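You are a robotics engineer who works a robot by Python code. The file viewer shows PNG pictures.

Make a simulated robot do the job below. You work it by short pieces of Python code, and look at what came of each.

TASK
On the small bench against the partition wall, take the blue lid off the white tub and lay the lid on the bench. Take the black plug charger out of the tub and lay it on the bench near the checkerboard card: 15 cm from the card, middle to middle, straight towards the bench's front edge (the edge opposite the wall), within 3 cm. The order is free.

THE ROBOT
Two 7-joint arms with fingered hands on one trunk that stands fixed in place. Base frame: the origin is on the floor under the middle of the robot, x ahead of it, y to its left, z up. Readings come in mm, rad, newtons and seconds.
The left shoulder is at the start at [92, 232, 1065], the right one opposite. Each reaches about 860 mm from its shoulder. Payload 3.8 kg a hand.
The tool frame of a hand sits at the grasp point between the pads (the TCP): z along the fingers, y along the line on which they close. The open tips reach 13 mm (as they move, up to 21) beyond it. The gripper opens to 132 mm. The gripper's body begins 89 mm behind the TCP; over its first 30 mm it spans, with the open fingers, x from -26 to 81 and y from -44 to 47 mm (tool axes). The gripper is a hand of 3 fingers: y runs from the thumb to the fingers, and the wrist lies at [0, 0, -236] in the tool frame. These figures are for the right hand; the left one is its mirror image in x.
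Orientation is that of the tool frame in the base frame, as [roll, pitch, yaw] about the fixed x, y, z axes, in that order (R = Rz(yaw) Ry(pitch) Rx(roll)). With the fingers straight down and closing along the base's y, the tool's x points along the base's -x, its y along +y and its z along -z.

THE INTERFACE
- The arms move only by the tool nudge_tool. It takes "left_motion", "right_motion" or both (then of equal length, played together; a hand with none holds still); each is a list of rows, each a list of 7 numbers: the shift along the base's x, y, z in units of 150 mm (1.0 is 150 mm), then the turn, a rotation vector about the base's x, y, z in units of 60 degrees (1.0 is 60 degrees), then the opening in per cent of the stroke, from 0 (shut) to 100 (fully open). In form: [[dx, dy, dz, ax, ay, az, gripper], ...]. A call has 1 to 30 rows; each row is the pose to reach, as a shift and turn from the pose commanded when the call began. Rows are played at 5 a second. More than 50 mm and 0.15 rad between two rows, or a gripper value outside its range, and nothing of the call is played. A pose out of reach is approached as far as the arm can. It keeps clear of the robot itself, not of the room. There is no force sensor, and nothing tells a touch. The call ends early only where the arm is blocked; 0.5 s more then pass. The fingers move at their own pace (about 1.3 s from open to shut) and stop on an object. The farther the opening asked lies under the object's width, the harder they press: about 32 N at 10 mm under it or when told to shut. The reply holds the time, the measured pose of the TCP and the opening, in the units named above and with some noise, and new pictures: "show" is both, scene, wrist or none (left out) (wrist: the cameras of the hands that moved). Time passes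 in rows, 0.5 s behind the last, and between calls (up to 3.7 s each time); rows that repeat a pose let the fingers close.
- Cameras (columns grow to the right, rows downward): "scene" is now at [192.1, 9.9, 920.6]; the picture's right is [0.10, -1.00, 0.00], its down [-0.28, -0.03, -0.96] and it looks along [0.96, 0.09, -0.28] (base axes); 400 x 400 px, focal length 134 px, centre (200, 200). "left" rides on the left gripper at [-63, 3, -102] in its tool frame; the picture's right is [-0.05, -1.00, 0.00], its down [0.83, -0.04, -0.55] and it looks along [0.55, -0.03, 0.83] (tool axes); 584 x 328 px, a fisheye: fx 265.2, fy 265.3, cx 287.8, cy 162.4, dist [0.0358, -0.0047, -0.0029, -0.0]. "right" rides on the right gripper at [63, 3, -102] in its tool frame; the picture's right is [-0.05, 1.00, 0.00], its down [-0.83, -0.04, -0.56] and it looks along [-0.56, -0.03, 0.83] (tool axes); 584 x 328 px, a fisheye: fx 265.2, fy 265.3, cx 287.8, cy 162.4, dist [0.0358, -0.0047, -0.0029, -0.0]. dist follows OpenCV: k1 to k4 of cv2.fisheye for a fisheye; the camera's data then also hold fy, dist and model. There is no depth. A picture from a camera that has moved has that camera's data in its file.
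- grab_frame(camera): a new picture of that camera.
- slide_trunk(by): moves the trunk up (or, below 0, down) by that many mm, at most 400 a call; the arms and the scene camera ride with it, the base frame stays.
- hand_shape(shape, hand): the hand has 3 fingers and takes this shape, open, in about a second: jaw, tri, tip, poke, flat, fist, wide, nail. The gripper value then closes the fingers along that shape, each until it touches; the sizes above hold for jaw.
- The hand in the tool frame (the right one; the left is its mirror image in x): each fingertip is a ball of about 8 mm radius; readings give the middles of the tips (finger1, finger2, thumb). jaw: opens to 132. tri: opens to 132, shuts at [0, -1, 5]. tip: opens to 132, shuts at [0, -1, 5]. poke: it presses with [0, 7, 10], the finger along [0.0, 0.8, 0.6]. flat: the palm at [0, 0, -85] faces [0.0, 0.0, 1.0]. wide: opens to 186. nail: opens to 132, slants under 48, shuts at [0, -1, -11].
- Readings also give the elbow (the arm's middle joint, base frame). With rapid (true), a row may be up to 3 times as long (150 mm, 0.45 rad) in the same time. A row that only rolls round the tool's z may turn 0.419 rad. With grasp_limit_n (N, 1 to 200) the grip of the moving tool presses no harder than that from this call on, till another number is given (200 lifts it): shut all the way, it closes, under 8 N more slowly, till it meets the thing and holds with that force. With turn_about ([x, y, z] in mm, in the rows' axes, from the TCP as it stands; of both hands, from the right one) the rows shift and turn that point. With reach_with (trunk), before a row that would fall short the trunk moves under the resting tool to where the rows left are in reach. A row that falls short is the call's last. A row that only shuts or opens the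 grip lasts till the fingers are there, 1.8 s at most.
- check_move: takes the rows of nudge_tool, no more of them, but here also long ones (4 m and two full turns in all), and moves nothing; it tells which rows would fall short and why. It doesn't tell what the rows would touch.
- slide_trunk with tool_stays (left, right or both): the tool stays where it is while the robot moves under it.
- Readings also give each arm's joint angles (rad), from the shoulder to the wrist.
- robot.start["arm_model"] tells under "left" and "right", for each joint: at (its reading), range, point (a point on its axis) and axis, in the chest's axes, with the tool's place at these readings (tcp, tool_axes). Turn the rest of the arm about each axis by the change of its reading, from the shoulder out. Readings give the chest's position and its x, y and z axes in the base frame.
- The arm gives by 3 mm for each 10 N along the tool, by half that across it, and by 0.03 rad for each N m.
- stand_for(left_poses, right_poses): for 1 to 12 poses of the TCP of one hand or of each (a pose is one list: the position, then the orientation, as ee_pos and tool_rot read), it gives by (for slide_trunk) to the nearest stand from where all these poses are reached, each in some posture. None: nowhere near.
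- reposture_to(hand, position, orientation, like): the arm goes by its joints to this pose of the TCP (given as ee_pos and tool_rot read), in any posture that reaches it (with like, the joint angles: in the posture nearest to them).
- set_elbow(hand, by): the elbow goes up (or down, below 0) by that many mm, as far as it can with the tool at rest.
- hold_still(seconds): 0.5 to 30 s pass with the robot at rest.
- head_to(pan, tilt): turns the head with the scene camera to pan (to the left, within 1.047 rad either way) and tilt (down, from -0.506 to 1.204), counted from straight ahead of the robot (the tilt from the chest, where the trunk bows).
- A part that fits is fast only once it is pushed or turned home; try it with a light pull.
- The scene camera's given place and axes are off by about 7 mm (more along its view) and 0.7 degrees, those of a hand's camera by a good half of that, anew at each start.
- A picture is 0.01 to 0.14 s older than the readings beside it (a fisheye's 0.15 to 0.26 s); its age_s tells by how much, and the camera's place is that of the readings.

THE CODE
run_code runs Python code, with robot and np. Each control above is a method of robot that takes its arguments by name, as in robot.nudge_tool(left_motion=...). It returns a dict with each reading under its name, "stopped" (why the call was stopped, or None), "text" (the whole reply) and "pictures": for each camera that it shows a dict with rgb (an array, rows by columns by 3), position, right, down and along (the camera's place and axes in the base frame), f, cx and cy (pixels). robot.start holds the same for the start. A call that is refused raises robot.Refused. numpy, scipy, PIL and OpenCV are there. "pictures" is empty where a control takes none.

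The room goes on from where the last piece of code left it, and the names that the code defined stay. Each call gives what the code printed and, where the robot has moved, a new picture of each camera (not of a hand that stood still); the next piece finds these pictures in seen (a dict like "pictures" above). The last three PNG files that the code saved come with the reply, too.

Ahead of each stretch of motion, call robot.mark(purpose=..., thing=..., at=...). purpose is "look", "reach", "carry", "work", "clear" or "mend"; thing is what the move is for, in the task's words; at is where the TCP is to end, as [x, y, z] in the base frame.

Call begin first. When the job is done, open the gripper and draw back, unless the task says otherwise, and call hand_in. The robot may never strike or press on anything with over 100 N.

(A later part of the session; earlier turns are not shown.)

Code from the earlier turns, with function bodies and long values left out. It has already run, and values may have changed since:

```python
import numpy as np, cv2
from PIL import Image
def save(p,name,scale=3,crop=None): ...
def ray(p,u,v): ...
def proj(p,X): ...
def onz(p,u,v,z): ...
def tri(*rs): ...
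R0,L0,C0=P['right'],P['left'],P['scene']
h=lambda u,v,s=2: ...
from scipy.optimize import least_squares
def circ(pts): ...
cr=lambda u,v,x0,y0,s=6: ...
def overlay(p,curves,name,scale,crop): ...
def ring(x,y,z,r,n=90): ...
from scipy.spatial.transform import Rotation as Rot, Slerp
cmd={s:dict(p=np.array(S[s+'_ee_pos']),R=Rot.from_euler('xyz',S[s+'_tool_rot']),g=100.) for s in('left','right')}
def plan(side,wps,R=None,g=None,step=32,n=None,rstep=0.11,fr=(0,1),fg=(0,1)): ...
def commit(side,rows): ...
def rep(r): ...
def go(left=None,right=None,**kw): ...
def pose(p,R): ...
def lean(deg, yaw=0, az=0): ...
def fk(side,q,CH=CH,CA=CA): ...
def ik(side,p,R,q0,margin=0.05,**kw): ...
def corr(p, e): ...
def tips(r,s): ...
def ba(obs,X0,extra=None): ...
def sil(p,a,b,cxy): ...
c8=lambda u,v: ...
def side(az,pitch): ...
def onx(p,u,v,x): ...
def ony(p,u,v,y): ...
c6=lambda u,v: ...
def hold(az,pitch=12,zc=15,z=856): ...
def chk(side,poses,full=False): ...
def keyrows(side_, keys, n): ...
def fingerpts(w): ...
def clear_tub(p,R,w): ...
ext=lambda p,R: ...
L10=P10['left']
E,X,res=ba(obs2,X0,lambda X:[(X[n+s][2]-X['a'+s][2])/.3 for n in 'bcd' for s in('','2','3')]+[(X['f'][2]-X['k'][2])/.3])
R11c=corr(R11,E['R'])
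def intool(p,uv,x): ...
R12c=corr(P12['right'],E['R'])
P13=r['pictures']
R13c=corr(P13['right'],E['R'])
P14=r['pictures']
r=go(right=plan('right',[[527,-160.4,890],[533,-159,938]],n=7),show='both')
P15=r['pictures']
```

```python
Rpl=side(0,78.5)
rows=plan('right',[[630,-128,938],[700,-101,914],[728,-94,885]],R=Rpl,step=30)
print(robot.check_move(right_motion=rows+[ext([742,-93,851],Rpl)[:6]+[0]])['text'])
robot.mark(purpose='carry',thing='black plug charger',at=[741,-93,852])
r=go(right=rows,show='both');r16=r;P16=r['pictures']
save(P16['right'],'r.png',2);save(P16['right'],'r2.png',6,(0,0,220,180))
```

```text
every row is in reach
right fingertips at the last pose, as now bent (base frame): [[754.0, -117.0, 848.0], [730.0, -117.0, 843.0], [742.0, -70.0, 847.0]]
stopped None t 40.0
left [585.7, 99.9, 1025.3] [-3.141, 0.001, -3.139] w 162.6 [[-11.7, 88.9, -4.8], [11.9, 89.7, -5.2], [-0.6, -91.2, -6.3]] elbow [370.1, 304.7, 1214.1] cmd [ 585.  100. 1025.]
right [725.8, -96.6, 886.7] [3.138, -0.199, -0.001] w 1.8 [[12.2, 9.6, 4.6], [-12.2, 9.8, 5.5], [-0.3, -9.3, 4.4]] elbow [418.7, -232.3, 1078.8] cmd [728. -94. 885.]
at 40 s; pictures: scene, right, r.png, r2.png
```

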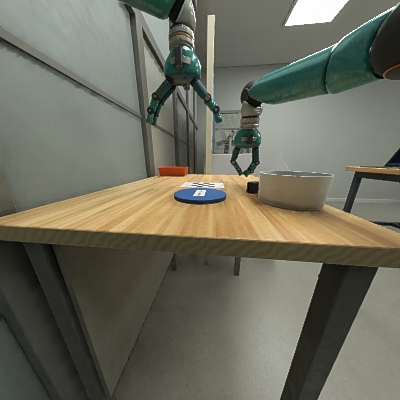

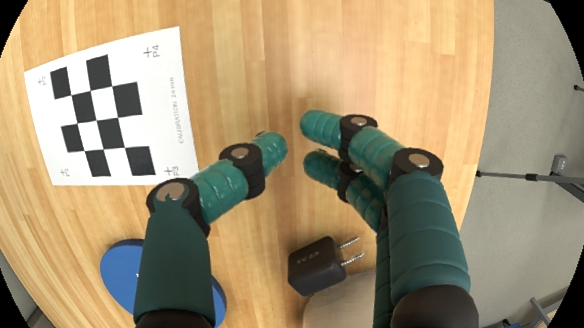

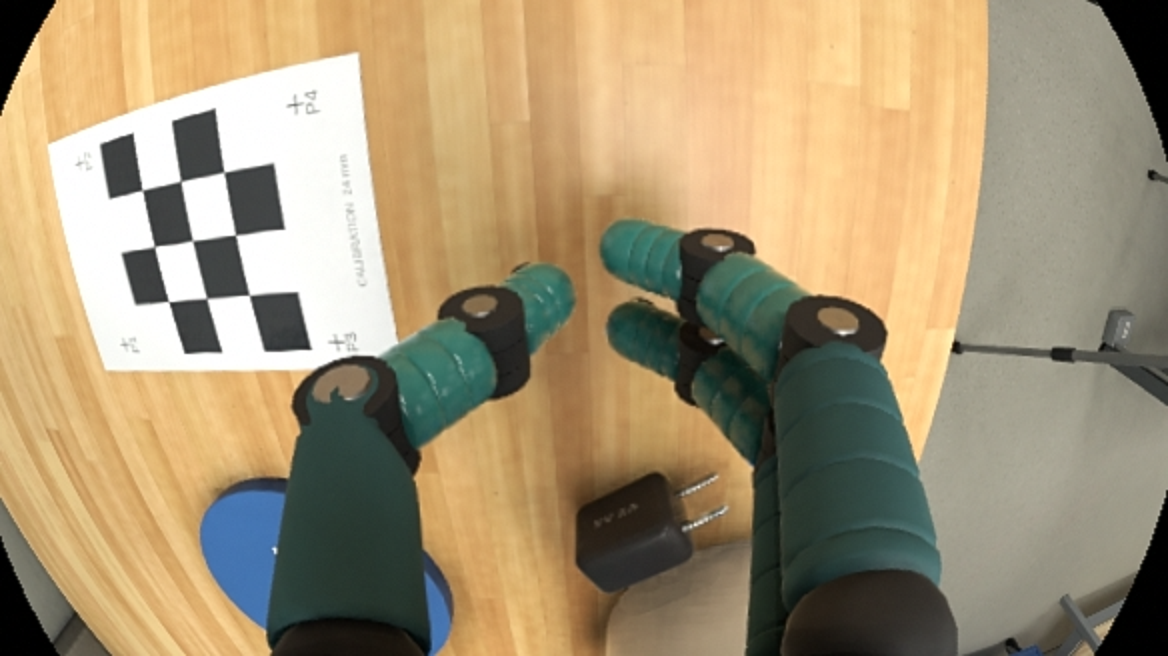

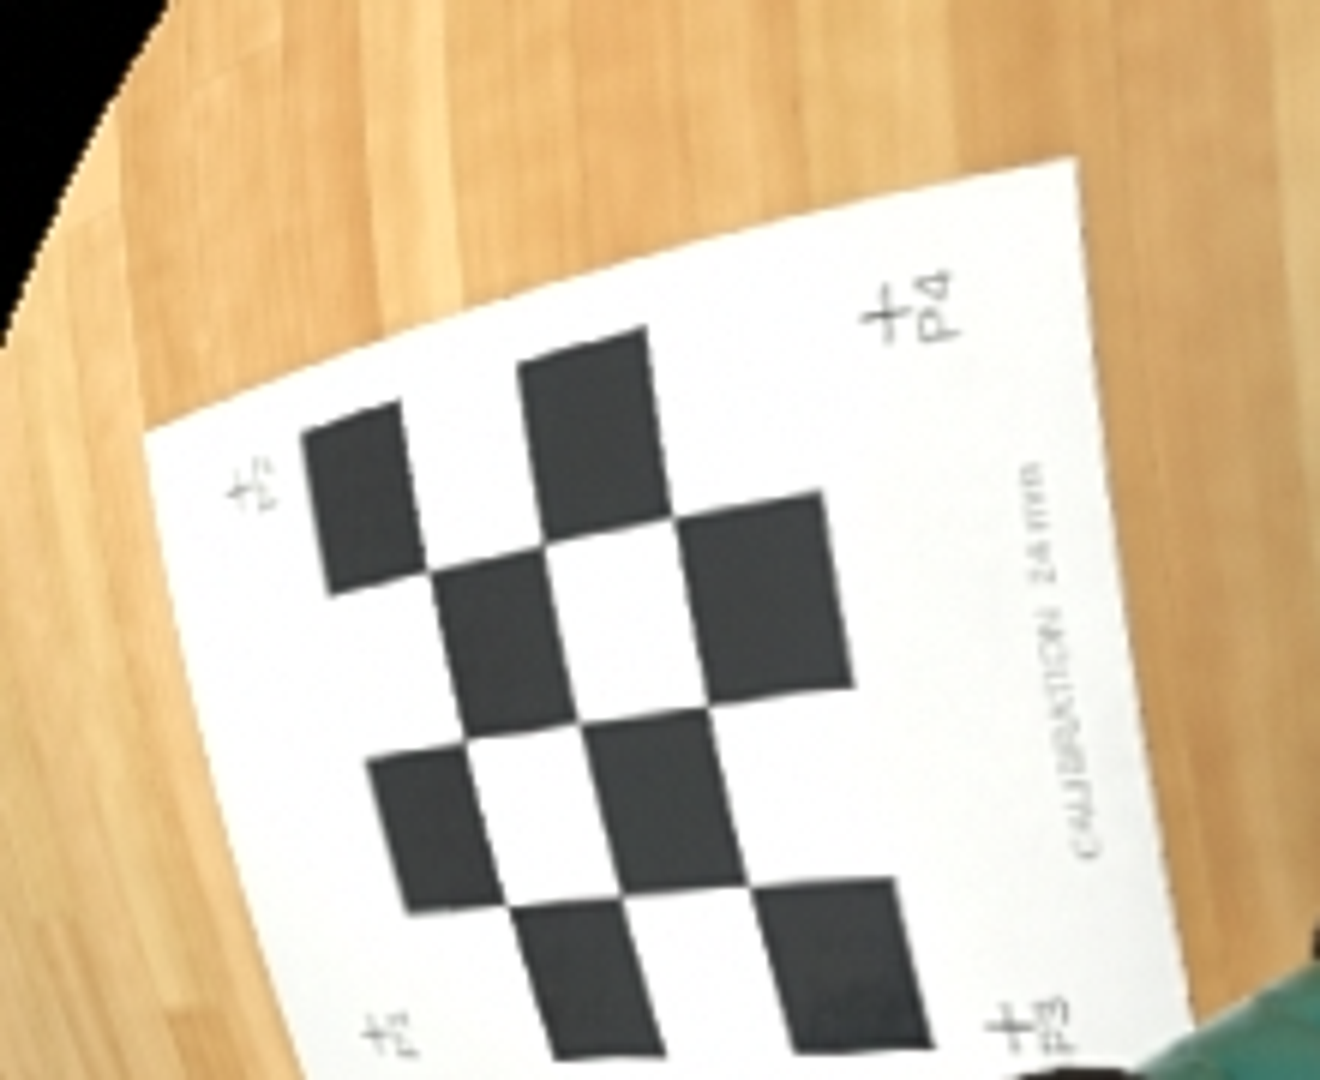

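```python
R16=robot.grab_frame(camera='right')['pictures']['right'];R16c=corr(R16,E['R'])
L16=robot.grab_frame(camera='left')['pictures']['left'];L16c=corr(L16,E['L']);C16=P16['scene']
c2=lambda u,v:cr(u,v,0,0,6)
for z in (828,829,830,831):
    g=[onz(R16c,*c2(*uv),z) for uv in[(428,571),(674,518),(749,886),(509,906)]]
    print(z,[round(float(np.linalg.norm(g[i]-g[(i+1)%4])),1) for i in range(4)],'mid',np.mean(g,0))
print('card',[onz(R16c,*uv,830) for uv in[c2(144,433),c2(1076,157),h(105,370)]],'crosses',[onz(R16c,*c2(*uv),830) for uv in[(243,489),(888,313),(1012,1025),(382,1031)]])
print('front edge',onz(R16c,*h(988,50),829),onz(R16c,*h(930,430),829))
save(R16,'r.png',8,(270,220,400,328));save(L16,'l.png',5,(400,10,584,200));save(C16,'s.png',10,(230,140,350,220))
```

```text
828 [46.6, 49.0, 45.8, 49.2] mid [737.9  61.  828. ]
829 [46.3, 48.7, 45.6, 48.9] mid [738.1  60.1 829. ]
830 [46.0, 48.4, 45.3, 48.6] mid [738.3  59.2 830. ]
831 [45.8, 48.1, 45.1, 48.3] mid [738.4  58.3 831. ]
card [array([795.6, 146.1, 830. ]), array([795.1, -24.2, 830. ]), array([682. , 145.2, 830. ])] crosses [array([781.7, 121.5, 830. ]), array([781.5,   1.3, 830. ]), array([693. ,   0.8, 830. ]), array([695.8, 119.5, 830. ])]
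front edge [ 798.9 -249.9  829. ] [ 636.6 -248.2  829. ]
at 40 s; pictures: r.png, l.png, s.png
```

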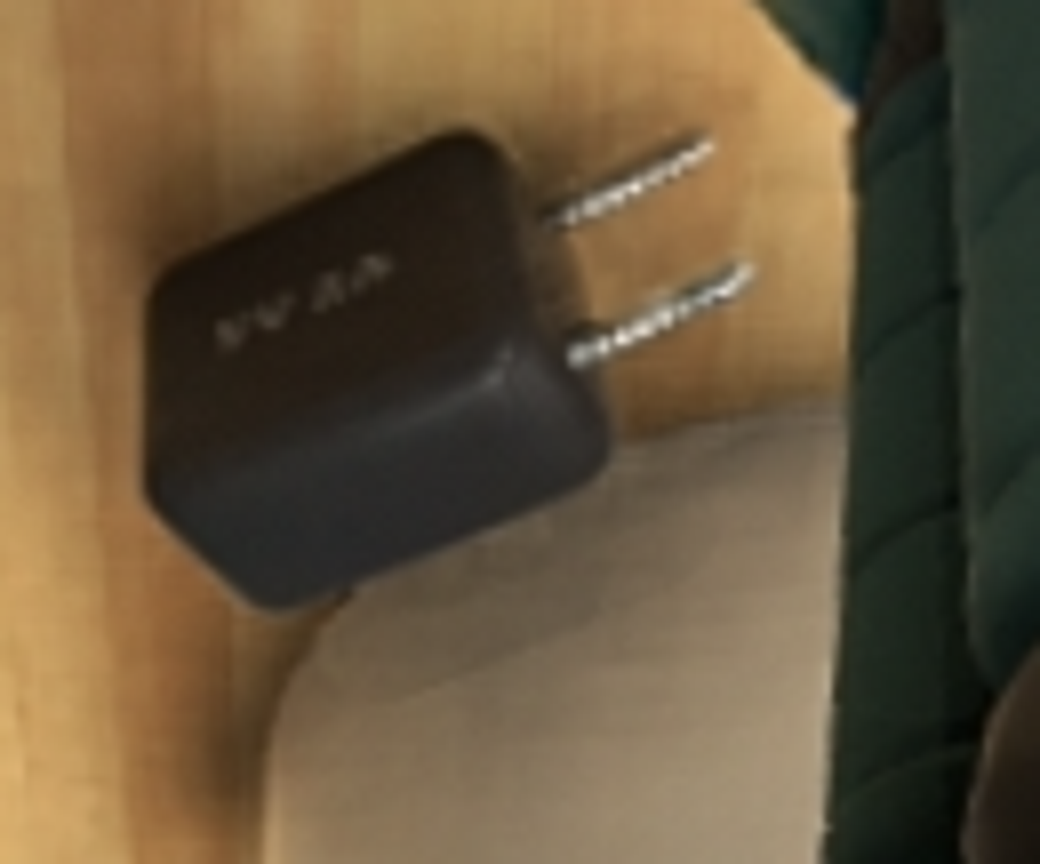

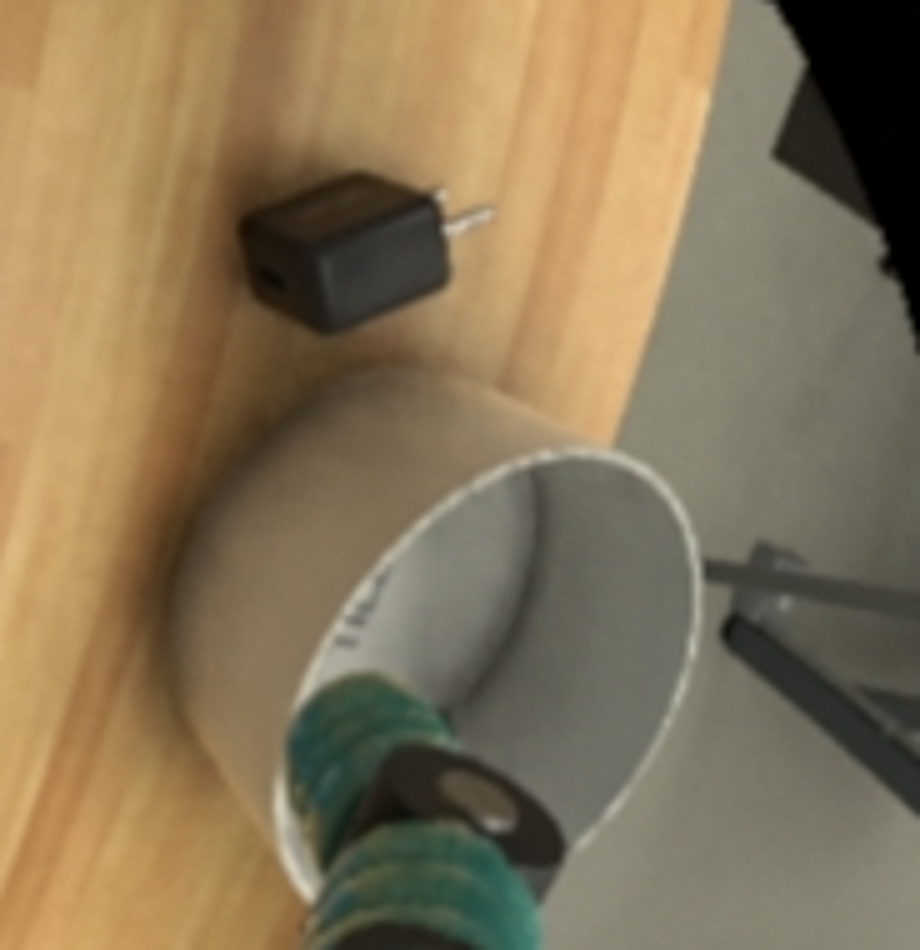

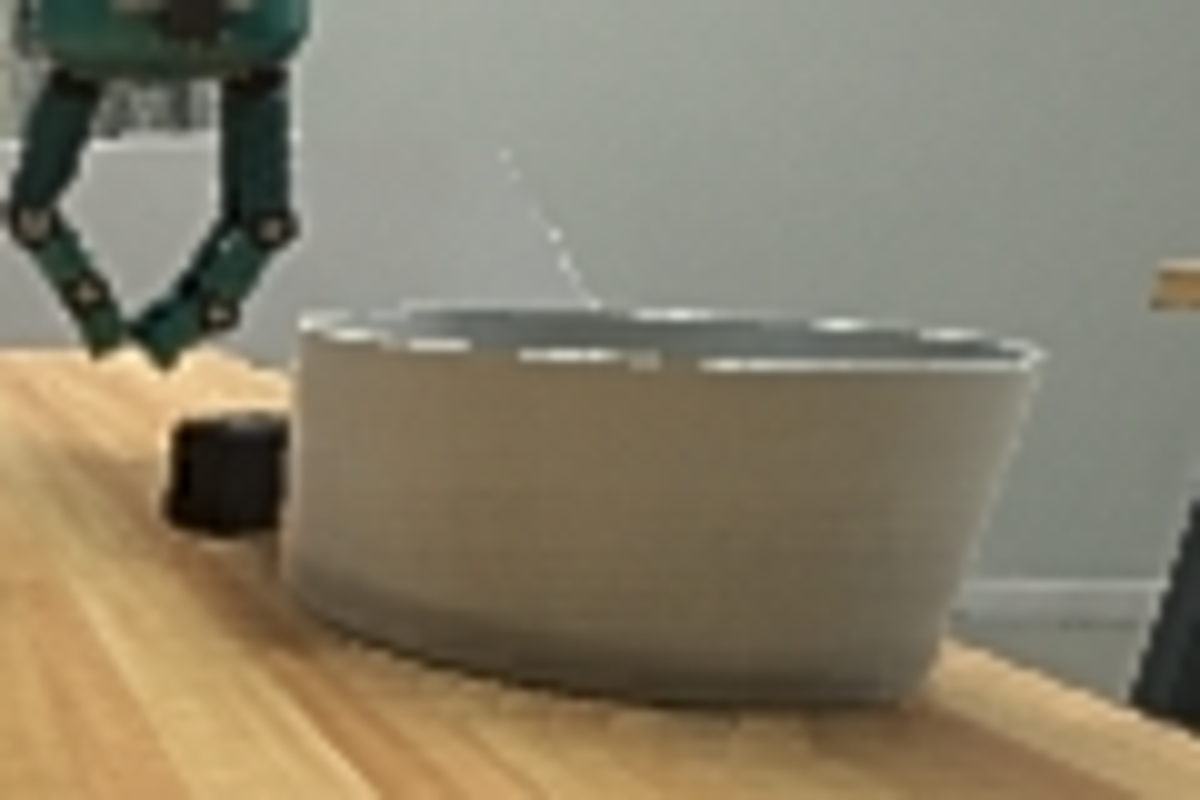

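```python
cl=lambda u,v:cr(u,v,400,10,5);c8r=lambda u,v:cr(u,v,270,220,8)
for n,a,b in[('pin up',(752,270),(493,213)),('pin low',(712,143),(441,191)),('top front corner +x',(510,358),(430,200)),('top rear corner +x',(165,478),(322,250)),('top rear -x',(272,600),(328,328))]:
    print(n,tri(ray(R16c,*c8r(*a)),ray(L16c,*cl(*b))))
rimL=[(283,800),(300,705),(360,595),(440,505),(520,462),(590,452),(660,490),(698,570),(690,660),(640,770),(585,838),(305,890)]
print('rim',circ([onz(L16c,*cl(*uv),900) for uv in rimL]))
rim10=[(918,300),(935,235),(975,195),(1030,168),(1070,185),(1086,230),(1075,285),(1040,335)]
print('rim before',circ([onz(corr(L10,E['L']),*h(*uv),900) for uv in rim10]))
print('text',onz(L16c,*cl(343,642),832),onz(L16c,*cl(378,578),832))
R15c=corr(P15['right'],E['R']);print('text before',onz(R15c,*h(588,215),832),onz(R15c,*h(587,165),832))
print('scene',sil(C16,cr(300,322,230,140,10),cr(1045,352,230,140,10),(512,-165)),sil(C0,cr(243,205,230,150,10),cr(968,235,230,150,10),(540,-162)))
def box(c,yaw,d):
    pts=[];Rz=Rot.from_euler('z',yaw,degrees=True)
    for ax in range(3):
        for s1 in(-1,1):
            for s2 in(-1,1):
                for t in np.linspace(-1,1,15):
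                    v=np.roll([t,s1,s2],ax);pts.append(np.array(c)+Rz.apply(v*np.array(d)/2))
    return np.array(pts)
def fitbox(views,x0,d):
    # silhouette points against the hull of a rounded box
    from scipy.spatial import ConvexHull
    sp=Rot.random(150,random_state=1).apply([0,0,4.])
    def f(x):
        Rz=Rot.from_euler('z',x[3],degrees=True)
        V=np.array([[a,b,c_] for a in(-1,1) for b in(-1,1) for c_ in(-1,1)])*(np.array(d)/2-4)
        W=x[:3]+Rz.apply((V[:,None]+sp[None]).reshape(-1,3));res=[]
        for p,uv in views:
            eq=ConvexHull(proj(p,W)).equations
            res+=list((np.array(uv)@eq[:,:2].T+eq[:,2]).max(1))
        return np.array(res)
    r=least_squares(f,x0,diff_step=1e-4,x_scale=[1,1,1,1]);return r.x,np.abs(r.fun).max()
vR=[c8r(*a) for a in[(145,310),(143,470),(200,555),(275,610),(430,550),(600,475),(585,320),(500,150),(450,128),(300,200),(175,265)]]
vL=[cl(*a) for a in[(241,225),(248,285),(325,333),(390,312),(449,280),(440,205),(360,171),(300,192)]]
for d in([44,24,35.5],[44,35.5,24]):
    print(d,fitbox([(R16c,vR),(L16c,vL)],np.array([615,-135,846,-65.]),d))
```

```text
pin up (array([ 634.2, -142.6,  859.4]), [0.3, 0.3])
pin low (array([ 634.4, -142.4,  839.8]), [1.1, 1.1])
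top front corner +x (array([ 632.1, -118.7,  864.7]), [1.6, 1.6])
top rear corner +x (array([615.6, -89.2, 864.3]), [0.7, 0.7])
top rear -x (array([597.7, -98.1, 863.8]), [0.4, 0.4])
rim (array([ 523.3, -164.4,   68.9]), np.float64(1.1583352263777442))
rim before (array([ 540.7, -159.7,   70.3]), np.float64(3.13247817416908))
text [ 504.7 -163.5  832. ] [ 525.9 -167.6  832. ]
text before [ 523. -160.  832.] [ 544.6 -161.8  832. ]
scene (np.float64(66.6), np.float64(-28.5), np.float64(900.2), np.float64(900.2)) (np.float64(72.0), np.float64(-26.6), np.float64(898.2), np.float64(896.9))
[44, 24, 35.5] (array([ 612.9, -109. ,  846.9,  -58.9]), np.float64(2.247627005920492))
[44, 35.5, 24] (array([ 613. , -108.8,  849.1,  -60.5]), np.float64(4.703390310383611))
at 40 s; pictures: none, as the robot has not moved
```

```python
a=P14['right']['rgb'][70:220,205:385];b=P15['right']['rgb'][70:220,205:385]
Image.fromarray(np.hstack([a,b])).resize((1440,600),Image.BICUBIC).save('cmp.png')
print(r16['right_joint angles'],r16['chest position'])
CC=np.array([613.2,-108.8,847.3]);AZ=31
ex=lambda p,R,g=30:[*map(float,(np.array(p)-cmd['right']['p'])/150),*map(float,(R*cmd['right']['R'].inv()).as_rotvec()/(np.pi/3)),g]
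for pit in(95,100,105,110):
    Rk=side(AZ,pit);z=Rk.apply([0,0,1]);G=CC+[0,0,7]-5*z
    seq=[([680,-98,905],side(15,85)),(G-45*z,Rk),(G,Rk),(G+[10,3,10],Rk),([680,-98,868],side(20,70)),([735,-90,855],side(10,40))]
    print(pit,robot.check_move(right_motion=[ex(*s) for s in seq])['text'].split('\n')[0][:220])
```

```text
[2.073, 0.531, -1.136, 0.66, 1.347, -1.548, 2.142] [46.3, -0.4, 1053.5]
95 every row is in reach
100 every row is in reach
105 every row is in reach
110 right hand would fall short: row 2 (row 2: the arm is stretched; short by 8.0 mm and 0.087 rad; another posture of the arm reaches the last pose; with reach_with the robot looks for a place from which the rows are in rea
at 40 s; pictures: scene, cmp.png
```

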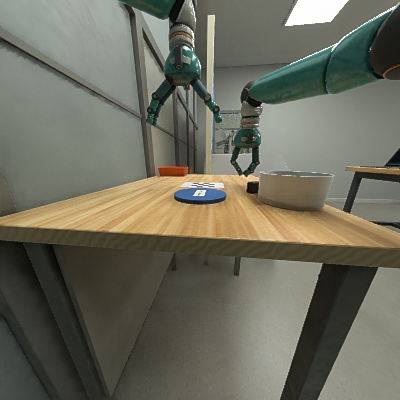

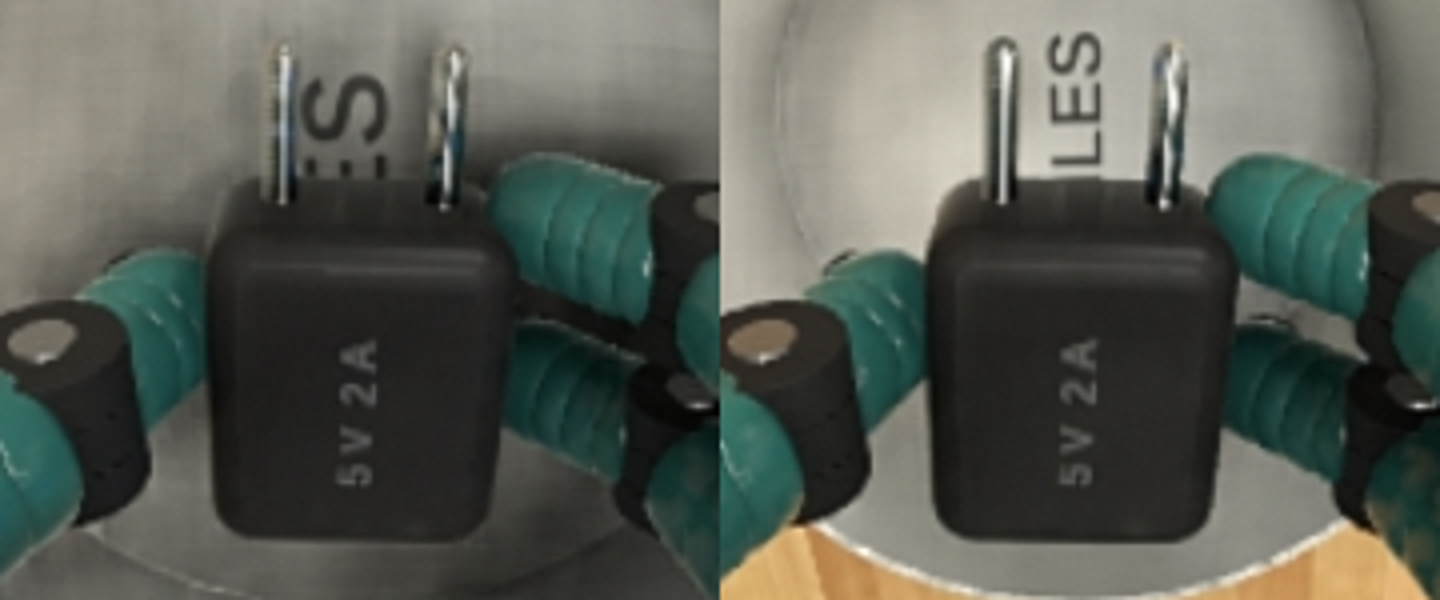

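```python
Rk=side(AZ,104);zk=Rk.apply([0,0,1]);Gk=CC+[0,0,7]-5*zk
TUB2=np.array([523.3,-164.4])
def fingerpts(w):
    t=w/2+8;m=np.interp(w,[0,60,143,186],[40,55,62,68]);d=np.interp(w,[0,60,132],[22,47,74]);pts=[];rd=[]
    for x,sg in((12,1),(-12,1),(0,-1)):
        J=np.array([[x,sg*28,-88],[x,sg*m,-50],[x,sg*d,-19],[x,sg*t,5]]);rr_=[12,12,10,8]
        for i in range(3):
            for a in np.linspace(0,1,4): pts.append(J[i]+(J[i+1]-J[i])*a);rd.append(rr_[i]+(rr_[i+1]-rr_[i])*a)
    pts+=[[-20,0,-92],[-41,0,-97],[-45,0,-126],[0,0,-95],[0,0,-170],[0,0,-236]];rd+=[8,2,2,10,35,50]
    return np.array(pts),np.array(rd)
def audit(rows):
    for w in rows:
        p=cmd['right']['p']+np.array(w[:3])*150;R=Rot.from_rotvec(np.array(w[3:6])*np.pi/3)*cmd['right']['R']
        print(p,round(w[6]),[float(v) for v in clear_tub(p,R,w[6]*1.86)])
rows=plan('right',[[672,-97,898],Gk-36*zk],R=Rk,g=46,fg=(0,.8),step=28,rstep=0.1)
audit(rows);print(Gk,clear_tub(Gk,Rk,85),clear_tub(Gk,Rk,44));print(robot.check_move(right_motion=rows)['text'])
robot.mark(purpose='mend',thing='black plug charger, picked up again',at=[float(v) for v in Gk])
r=go(right=rows,show='both');r17=r;P17=r['pictures'];print(r['right_joint angles'])
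save(P17['right'],'r.png',2)
```

```text
[722.4 -94.1 887.2] 3 [106.2, 872.2]
[713.6 -94.4 890.3] 8 [101.9, 875.9]
[702.2 -94.9 893.7] 14 [95.1, 880.1]
[689.2 -95.7 896.5] 21 [86.2, 882.8]
[675.3 -96.7 897.9] 29 [76.0, 883.9]
[661.3 -98.  897.9] 36 [66.0, 883.8]
[648.1 -99.6 897.5] 43 [57.2, 883.5]
[ 636.5 -101.3  896.5] 46 [49.2, 882.1]
[ 627.4 -102.7  895.2] 46 [42.3, 880.0]
[ 621.7 -103.7  894.1] 46 [38.0, 878.3]
[ 614.2 -108.2  859.2] (np.float64(32.1), np.float64(843.4)) (np.float64(24.3), np.float64(843.4))
every row is in reach
right fingertips at the last pose, as now bent (base frame): [[634.0, -106.0, 886.0], [615.0, -119.0, 892.0], [615.0, -97.0, 890.0]]
stopped None t 42.4
left [585.9, 100.1, 1025.1] [-3.141, -0.001, -3.139] w 162.6 [[-11.7, 88.9, -4.8], [11.9, 89.7, -5.2], [-0.6, -91.2, -6.3]] elbow [370.1, 304.7, 1214.1] cmd [ 585.  100. 1025.]
right [621.1, -104.1, 892.9] [-3.14, 0.248, 0.541] w 83.7 [[11.2, 51.3, 5.9], [-11.5, 50.7, 5.3], [0.0, -52.0, 3.7]] elbow [417.8, -221.4, 1079.7] cmd [ 621.7 -103.7  894.1]
[2.079, 0.513, -1.121, 0.702, 1.475, -1.974, 1.67]
at 42 s; pictures: scene, right, r.png
```

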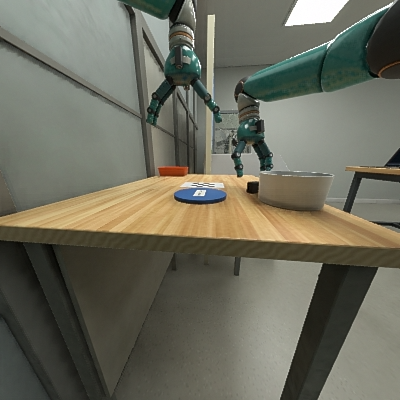

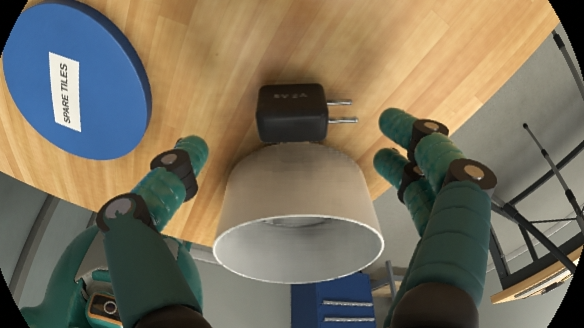

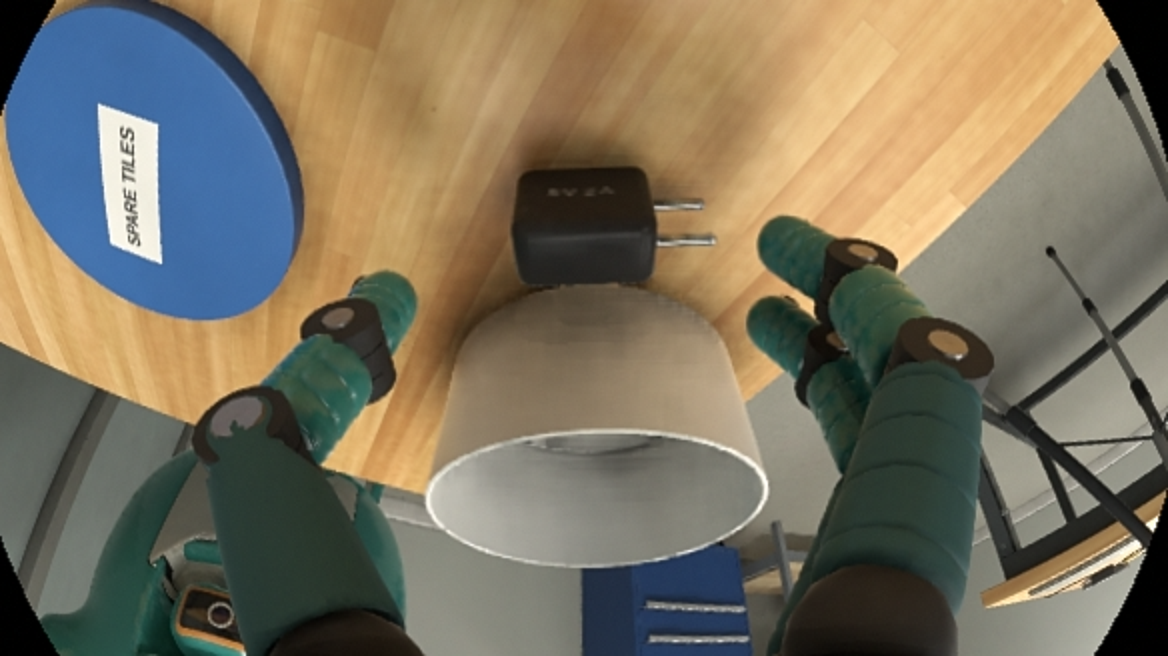

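```python
R17c=corr(P17['right'],E['R'])
v17=[h(*a) for a in[(520,177),(512,235),(521,275),(535,285),(590,283),(645,281),(655,262),(655,215),(648,176),(635,166),(580,168),(535,170)]]
for d in([44,24,35.5],[44,23,35],[45,25,36]):
    print(d,fitbox([(R16c,vR),(L16c,vL),(R17c,v17)],np.array([613,-109,847,-59.]),d),fitbox([(R16c,vR),(R17c,v17)],np.array([613,-109,847,-59.]),d))
print('pin up',tri(ray(R16c,*c8r(752,270)),ray(L16c,*cl(493,213)),ray(R17c,*h(716,240))),'low',tri(ray(R16c,*c8r(712,143)),ray(L16c,*cl(441,191)),ray(R17c,*h(704,204))))
for z in(856.5,858):
    a,b=onz(R17c,*h(716,240),z),onz(R17c,*h(657,241),z);print(a,b,np.degrees(np.arctan2(*(a-b)[1::-1])))
print(proj(R17c,tips(r17,'right'))*2+.5)
print('tub',circ([onz(R17c,*h(*uv),900) for uv in[(428,497),(470,455),(530,436),(600,430),(680,438),(745,463),(767,492),(730,537),(660,561),(600,566),(520,557),(450,530)]]))
save(P17['right'],'r.png',7,(170,70,430,200))
```

```text
[44, 24, 35.5] (array([ 610.3, -109.4,  845.5,  -59.2]), np.float64(3.456682205005478)) (array([ 607.5, -110.3,  842.4,  -59.3]), np.float64(2.018818404661772))
[44, 23, 35] (array([ 610.9, -109. ,  846.4,  -59.6]), np.float64(2.769952658662362)) (array([ 608.3, -109.8,  843.6,  -60. ]), np.float64(2.049307698336861))
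[45, 25, 36] (array([ 609.2, -109.9,  843.9,  -59.1]), np.float64(4.184831267854236)) (array([ 605.8, -111. ,  840.2,  -59.2]), np.float64(3.096934983936478))
pin up (array([ 633.4, -142.1,  859.7]), [0.9, 1.0, 1.7]) low (array([ 633.4, -142. ,  840.2]), [1.2, 1.7, 1.9])
[ 630.1 -143.7  856.5] [ 620.8 -127.9  856.5] -59.44529049861448
[ 630.9 -142.7  858. ] [ 621.7 -127.1  858. ] -59.44529049861414
[[799.3 239.7]
 [784.4 319.3]
 [385.9 300.3]]
tub (array([ 521.6, -164.3,   68. ]), np.float64(3.399380452253226))
at 42 s; pictures: r.png
```

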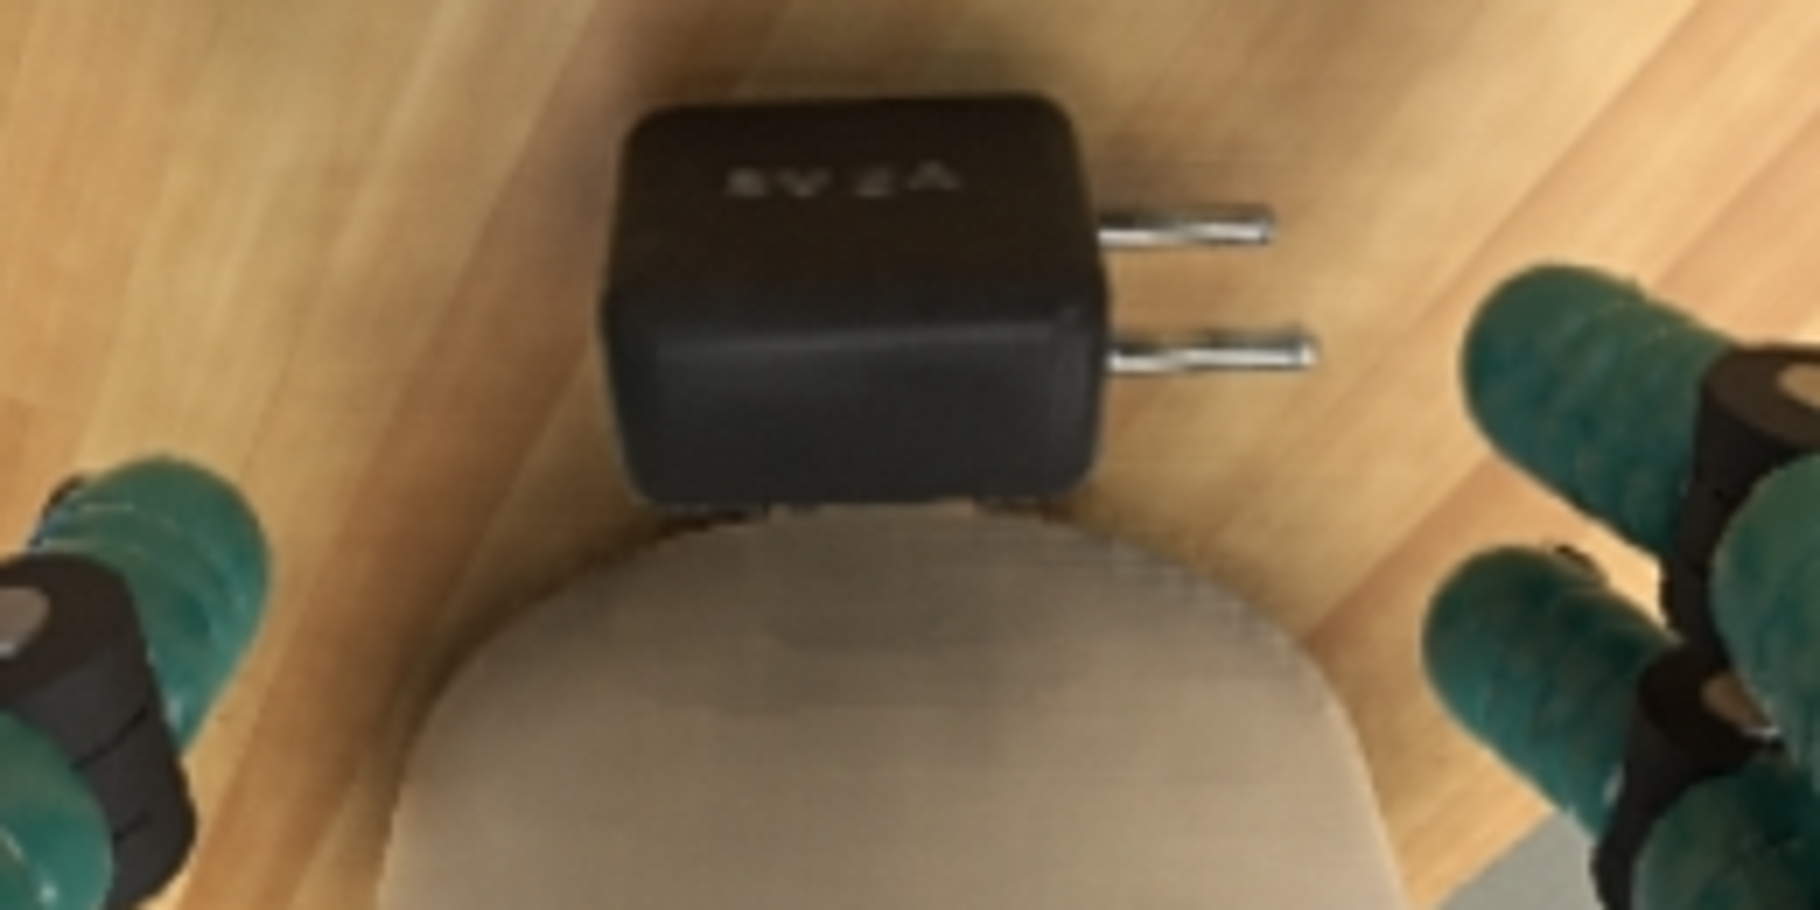

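```python
CC=np.array([611.3,-108.8,847.5]);Gk=CC+[0.4,0.3,7.8]-5*zk
robot.mark(purpose='mend',thing='black plug charger, picked up again',at=[float(v) for v in Gk])
r=go(right=plan('right',[Gk],n=4),show='both');r18=r;P18=r['pictures'];print(tips(r,'right'))
R18=robot.grab_frame(camera='right')['pictures']['right'];R18c=corr(R18,E['R'])
save(R18,'r.png',7,(170,70,430,220))
print((proj(R18c,tips(r,'right'))-[170,70]+.5)*7)
```

```text
stopped None t 43.6
left [585.8, 99.9, 1025.3] [-3.141, 0.001, -3.139] w 162.6 [[-11.7, 88.9, -4.8], [11.9, 89.7, -5.2], [-0.6, -91.2, -6.3]] elbow [370.1, 304.7, 1214.1] cmd [ 585.  100. 1025.]
right [611.5, -106.4, 861.1] [3.142, 0.248, 0.541] w 83.7 [[11.2, 51.3, 5.9], [-11.5, 50.7, 5.3], [0.0, -52.0, 3.7]] elbow [417.2, -242.7, 1066.7] cmd [ 612.7 -107.9  860.2]
[[ 646.  -145.5  852.6]
 [ 626.9 -156.3  858.8]
 [ 583.9  -62.3  857.5]]
[[1581.2  334.3]
 [1531.1  615.1]
 [ 134.5  546. ]]
at 44 s; pictures: scene, right, r.png
```

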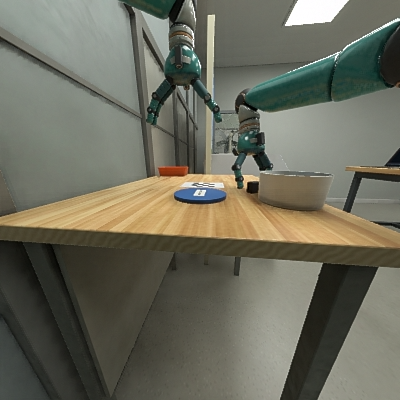

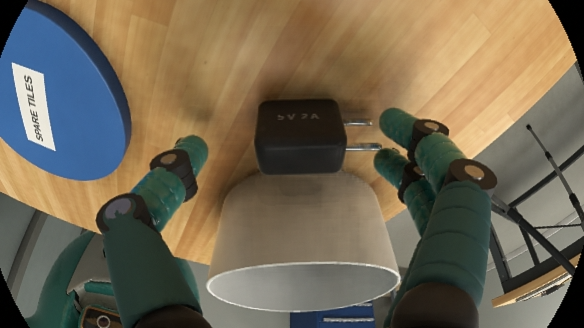

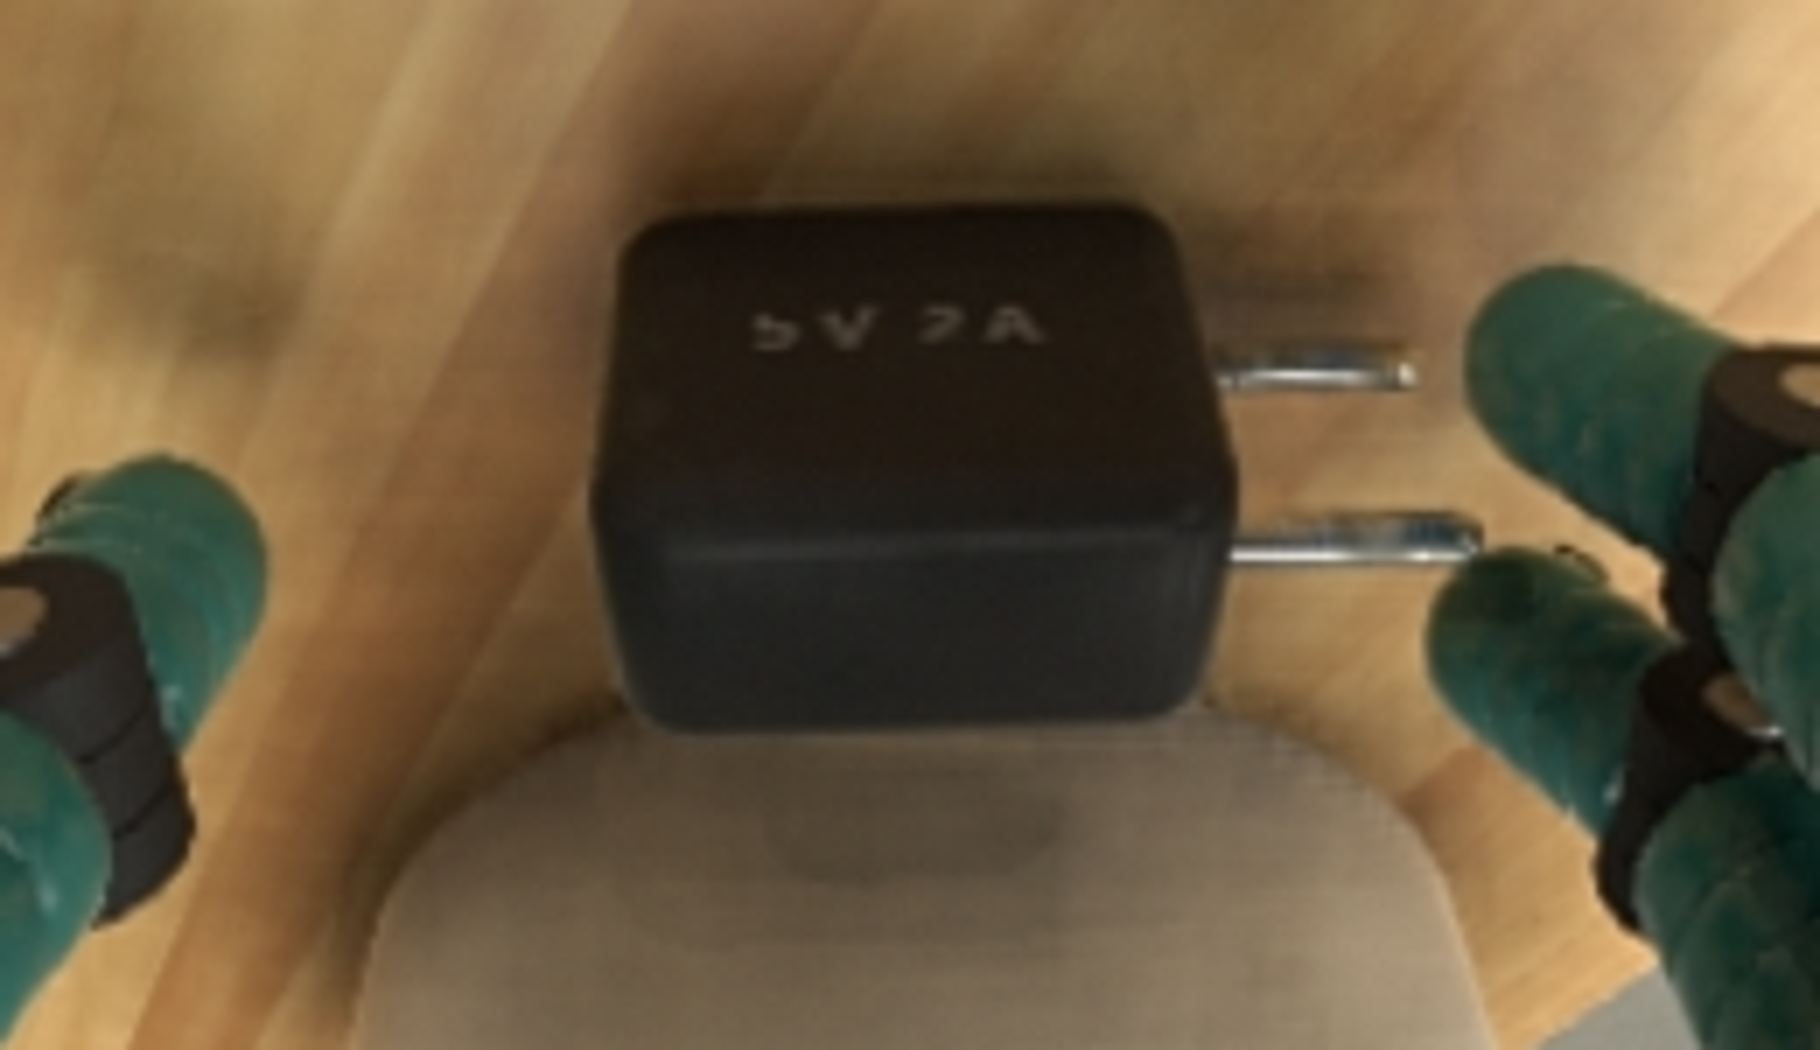

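```python
c7=lambda u,v:cr(u,v,170,70,7)
RT=Rot.from_euler('xyz',r18['right_tool_rot']);PT=np.array(r18['right_ee_pos'])
tl=lambda X_:RT.inv().apply(X_-PT)
print('tri',tri(ray(R18c,*c7(1480,535)),ray(R17c,*c7(1318,352))),tri(ray(R18c,*c7(1418,368)),ray(R17c,*c7(1275,226))))
for z in(856,858,860):
    a=onz(R18c,*c7(1480,535),z);b=onz(R18c,*c7(1418,368),z-19)
    print(z,a,tl(a),b,tl(b),'root',tl(onz(R18c,*c7(1235,540),z)))
for uv,zz in[((1560,355),5),((1510,632),5),((175,548),4.3)]:
    o,d=ray(R18c,*c7(*uv));o=tl(o);d=RT.inv().apply(d);print('ball',o+d*(zz-o[2])/d[2])
v18=[c7(*a) for a in[(625,255),(592,490),(615,680),(680,733),(900,728),(1160,715),(1215,640),(1237,490),(1180,260),(1120,203),(900,208),(680,217)]]
for d in([44,24,35.5],[44,23,35],[43,22,34]):
    x,e=fitbox([(R16c,vR),(R17c,v17),(R18c,v18)],np.array([613,-109,847,-59.]),d);print(d,x,e,tl(x[:3]))
```

```text
tri (array([ 642.1, -129.3,  878. ]), [0.7, 0.7]) (array([ 644.5, -125.9,  867.6]), [0.6, 0.6])
856 [ 629.5 -149.3  856. ] [-5.2 46.1  6.6] [ 629.7 -148.9  837. ] [-0.2 45.8 24.9] root [-5.  27.5  6.5]
858 [ 630.7 -147.5  858. ] [-3.8 45.2  4.1] [ 630.7 -147.4  839. ] [ 0.9 45.  22.6] root [-3.6 27.   4.1]
860 [ 632.  -145.7  860. ] [-2.4 44.2  1.7] [ 631.7 -145.9  841. ] [ 2.  44.3 20.2] root [-2.1 26.4  1.7]
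ball [10.  49.6  5. ]
ball [-12.8  49.1   5. ]
ball [ -0.7 -49.1   4.3]
[44, 24, 35.5] [ 609.2 -111.3  846.   -59.9] 4.018216602663756 [-0.7  3.1 15.7]
[44, 23, 35] [ 610.2 -110.8  847.3  -61.2] 4.552797258295726 [ 0.1  3.1 14.3]
[43, 22, 34] [ 612.3 -109.6  850.1  -61. ] 4.791870768874048 [ 1.8  3.2 10.9]
at 44 s; pictures: none, as the robot has not moved
```

```python
d=RT.apply([-1.7,3.0,0.8])
robot.mark(purpose='mend',thing='black plug charger, picked up again',at=[float(v) for v in cmd['right']['p']+d])
r=go(right=[[*map(float,d/150),0,0,0,46],[*map(float,d/150),0,0,0,0]],grasp_limit_n=7,show='both');r19=r;P19=r['pictures'];print(tips(r,'right'))
R19=robot.grab_frame(camera='right')['pictures']['right']
save(R19,'r.png',7,(170,70,430,220));save(P19['scene'],'s.png',12,(215,130,305,210))
```

```text
stopped None t 46.3
left [585.8, 99.9, 1025.2] [-3.141, -0.001, -3.139] w 162.6 [[-11.7, 88.9, -4.8], [11.9, 89.7, -5.2], [-0.6, -91.2, -6.3]] elbow [370.1, 304.7, 1214.1] cmd [ 585.  100. 1025.]
right [612.6, -111.8, 861.1] [-3.14, 0.248, 0.541] w 38.3 [[11.3, 27.0, 4.9], [-11.5, 24.3, 4.6], [-0.1, -28.9, 4.2]] elbow [417.1, -251.2, 1065.9] cmd [ 612.7 -111.4  859.8]
[[ 634.9 -129.9  853.5]
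 [ 614.6 -139.   859.4]
 [ 596.8  -87.6  857.1]]
at 46 s; pictures: scene, right, r.png, s.png
```

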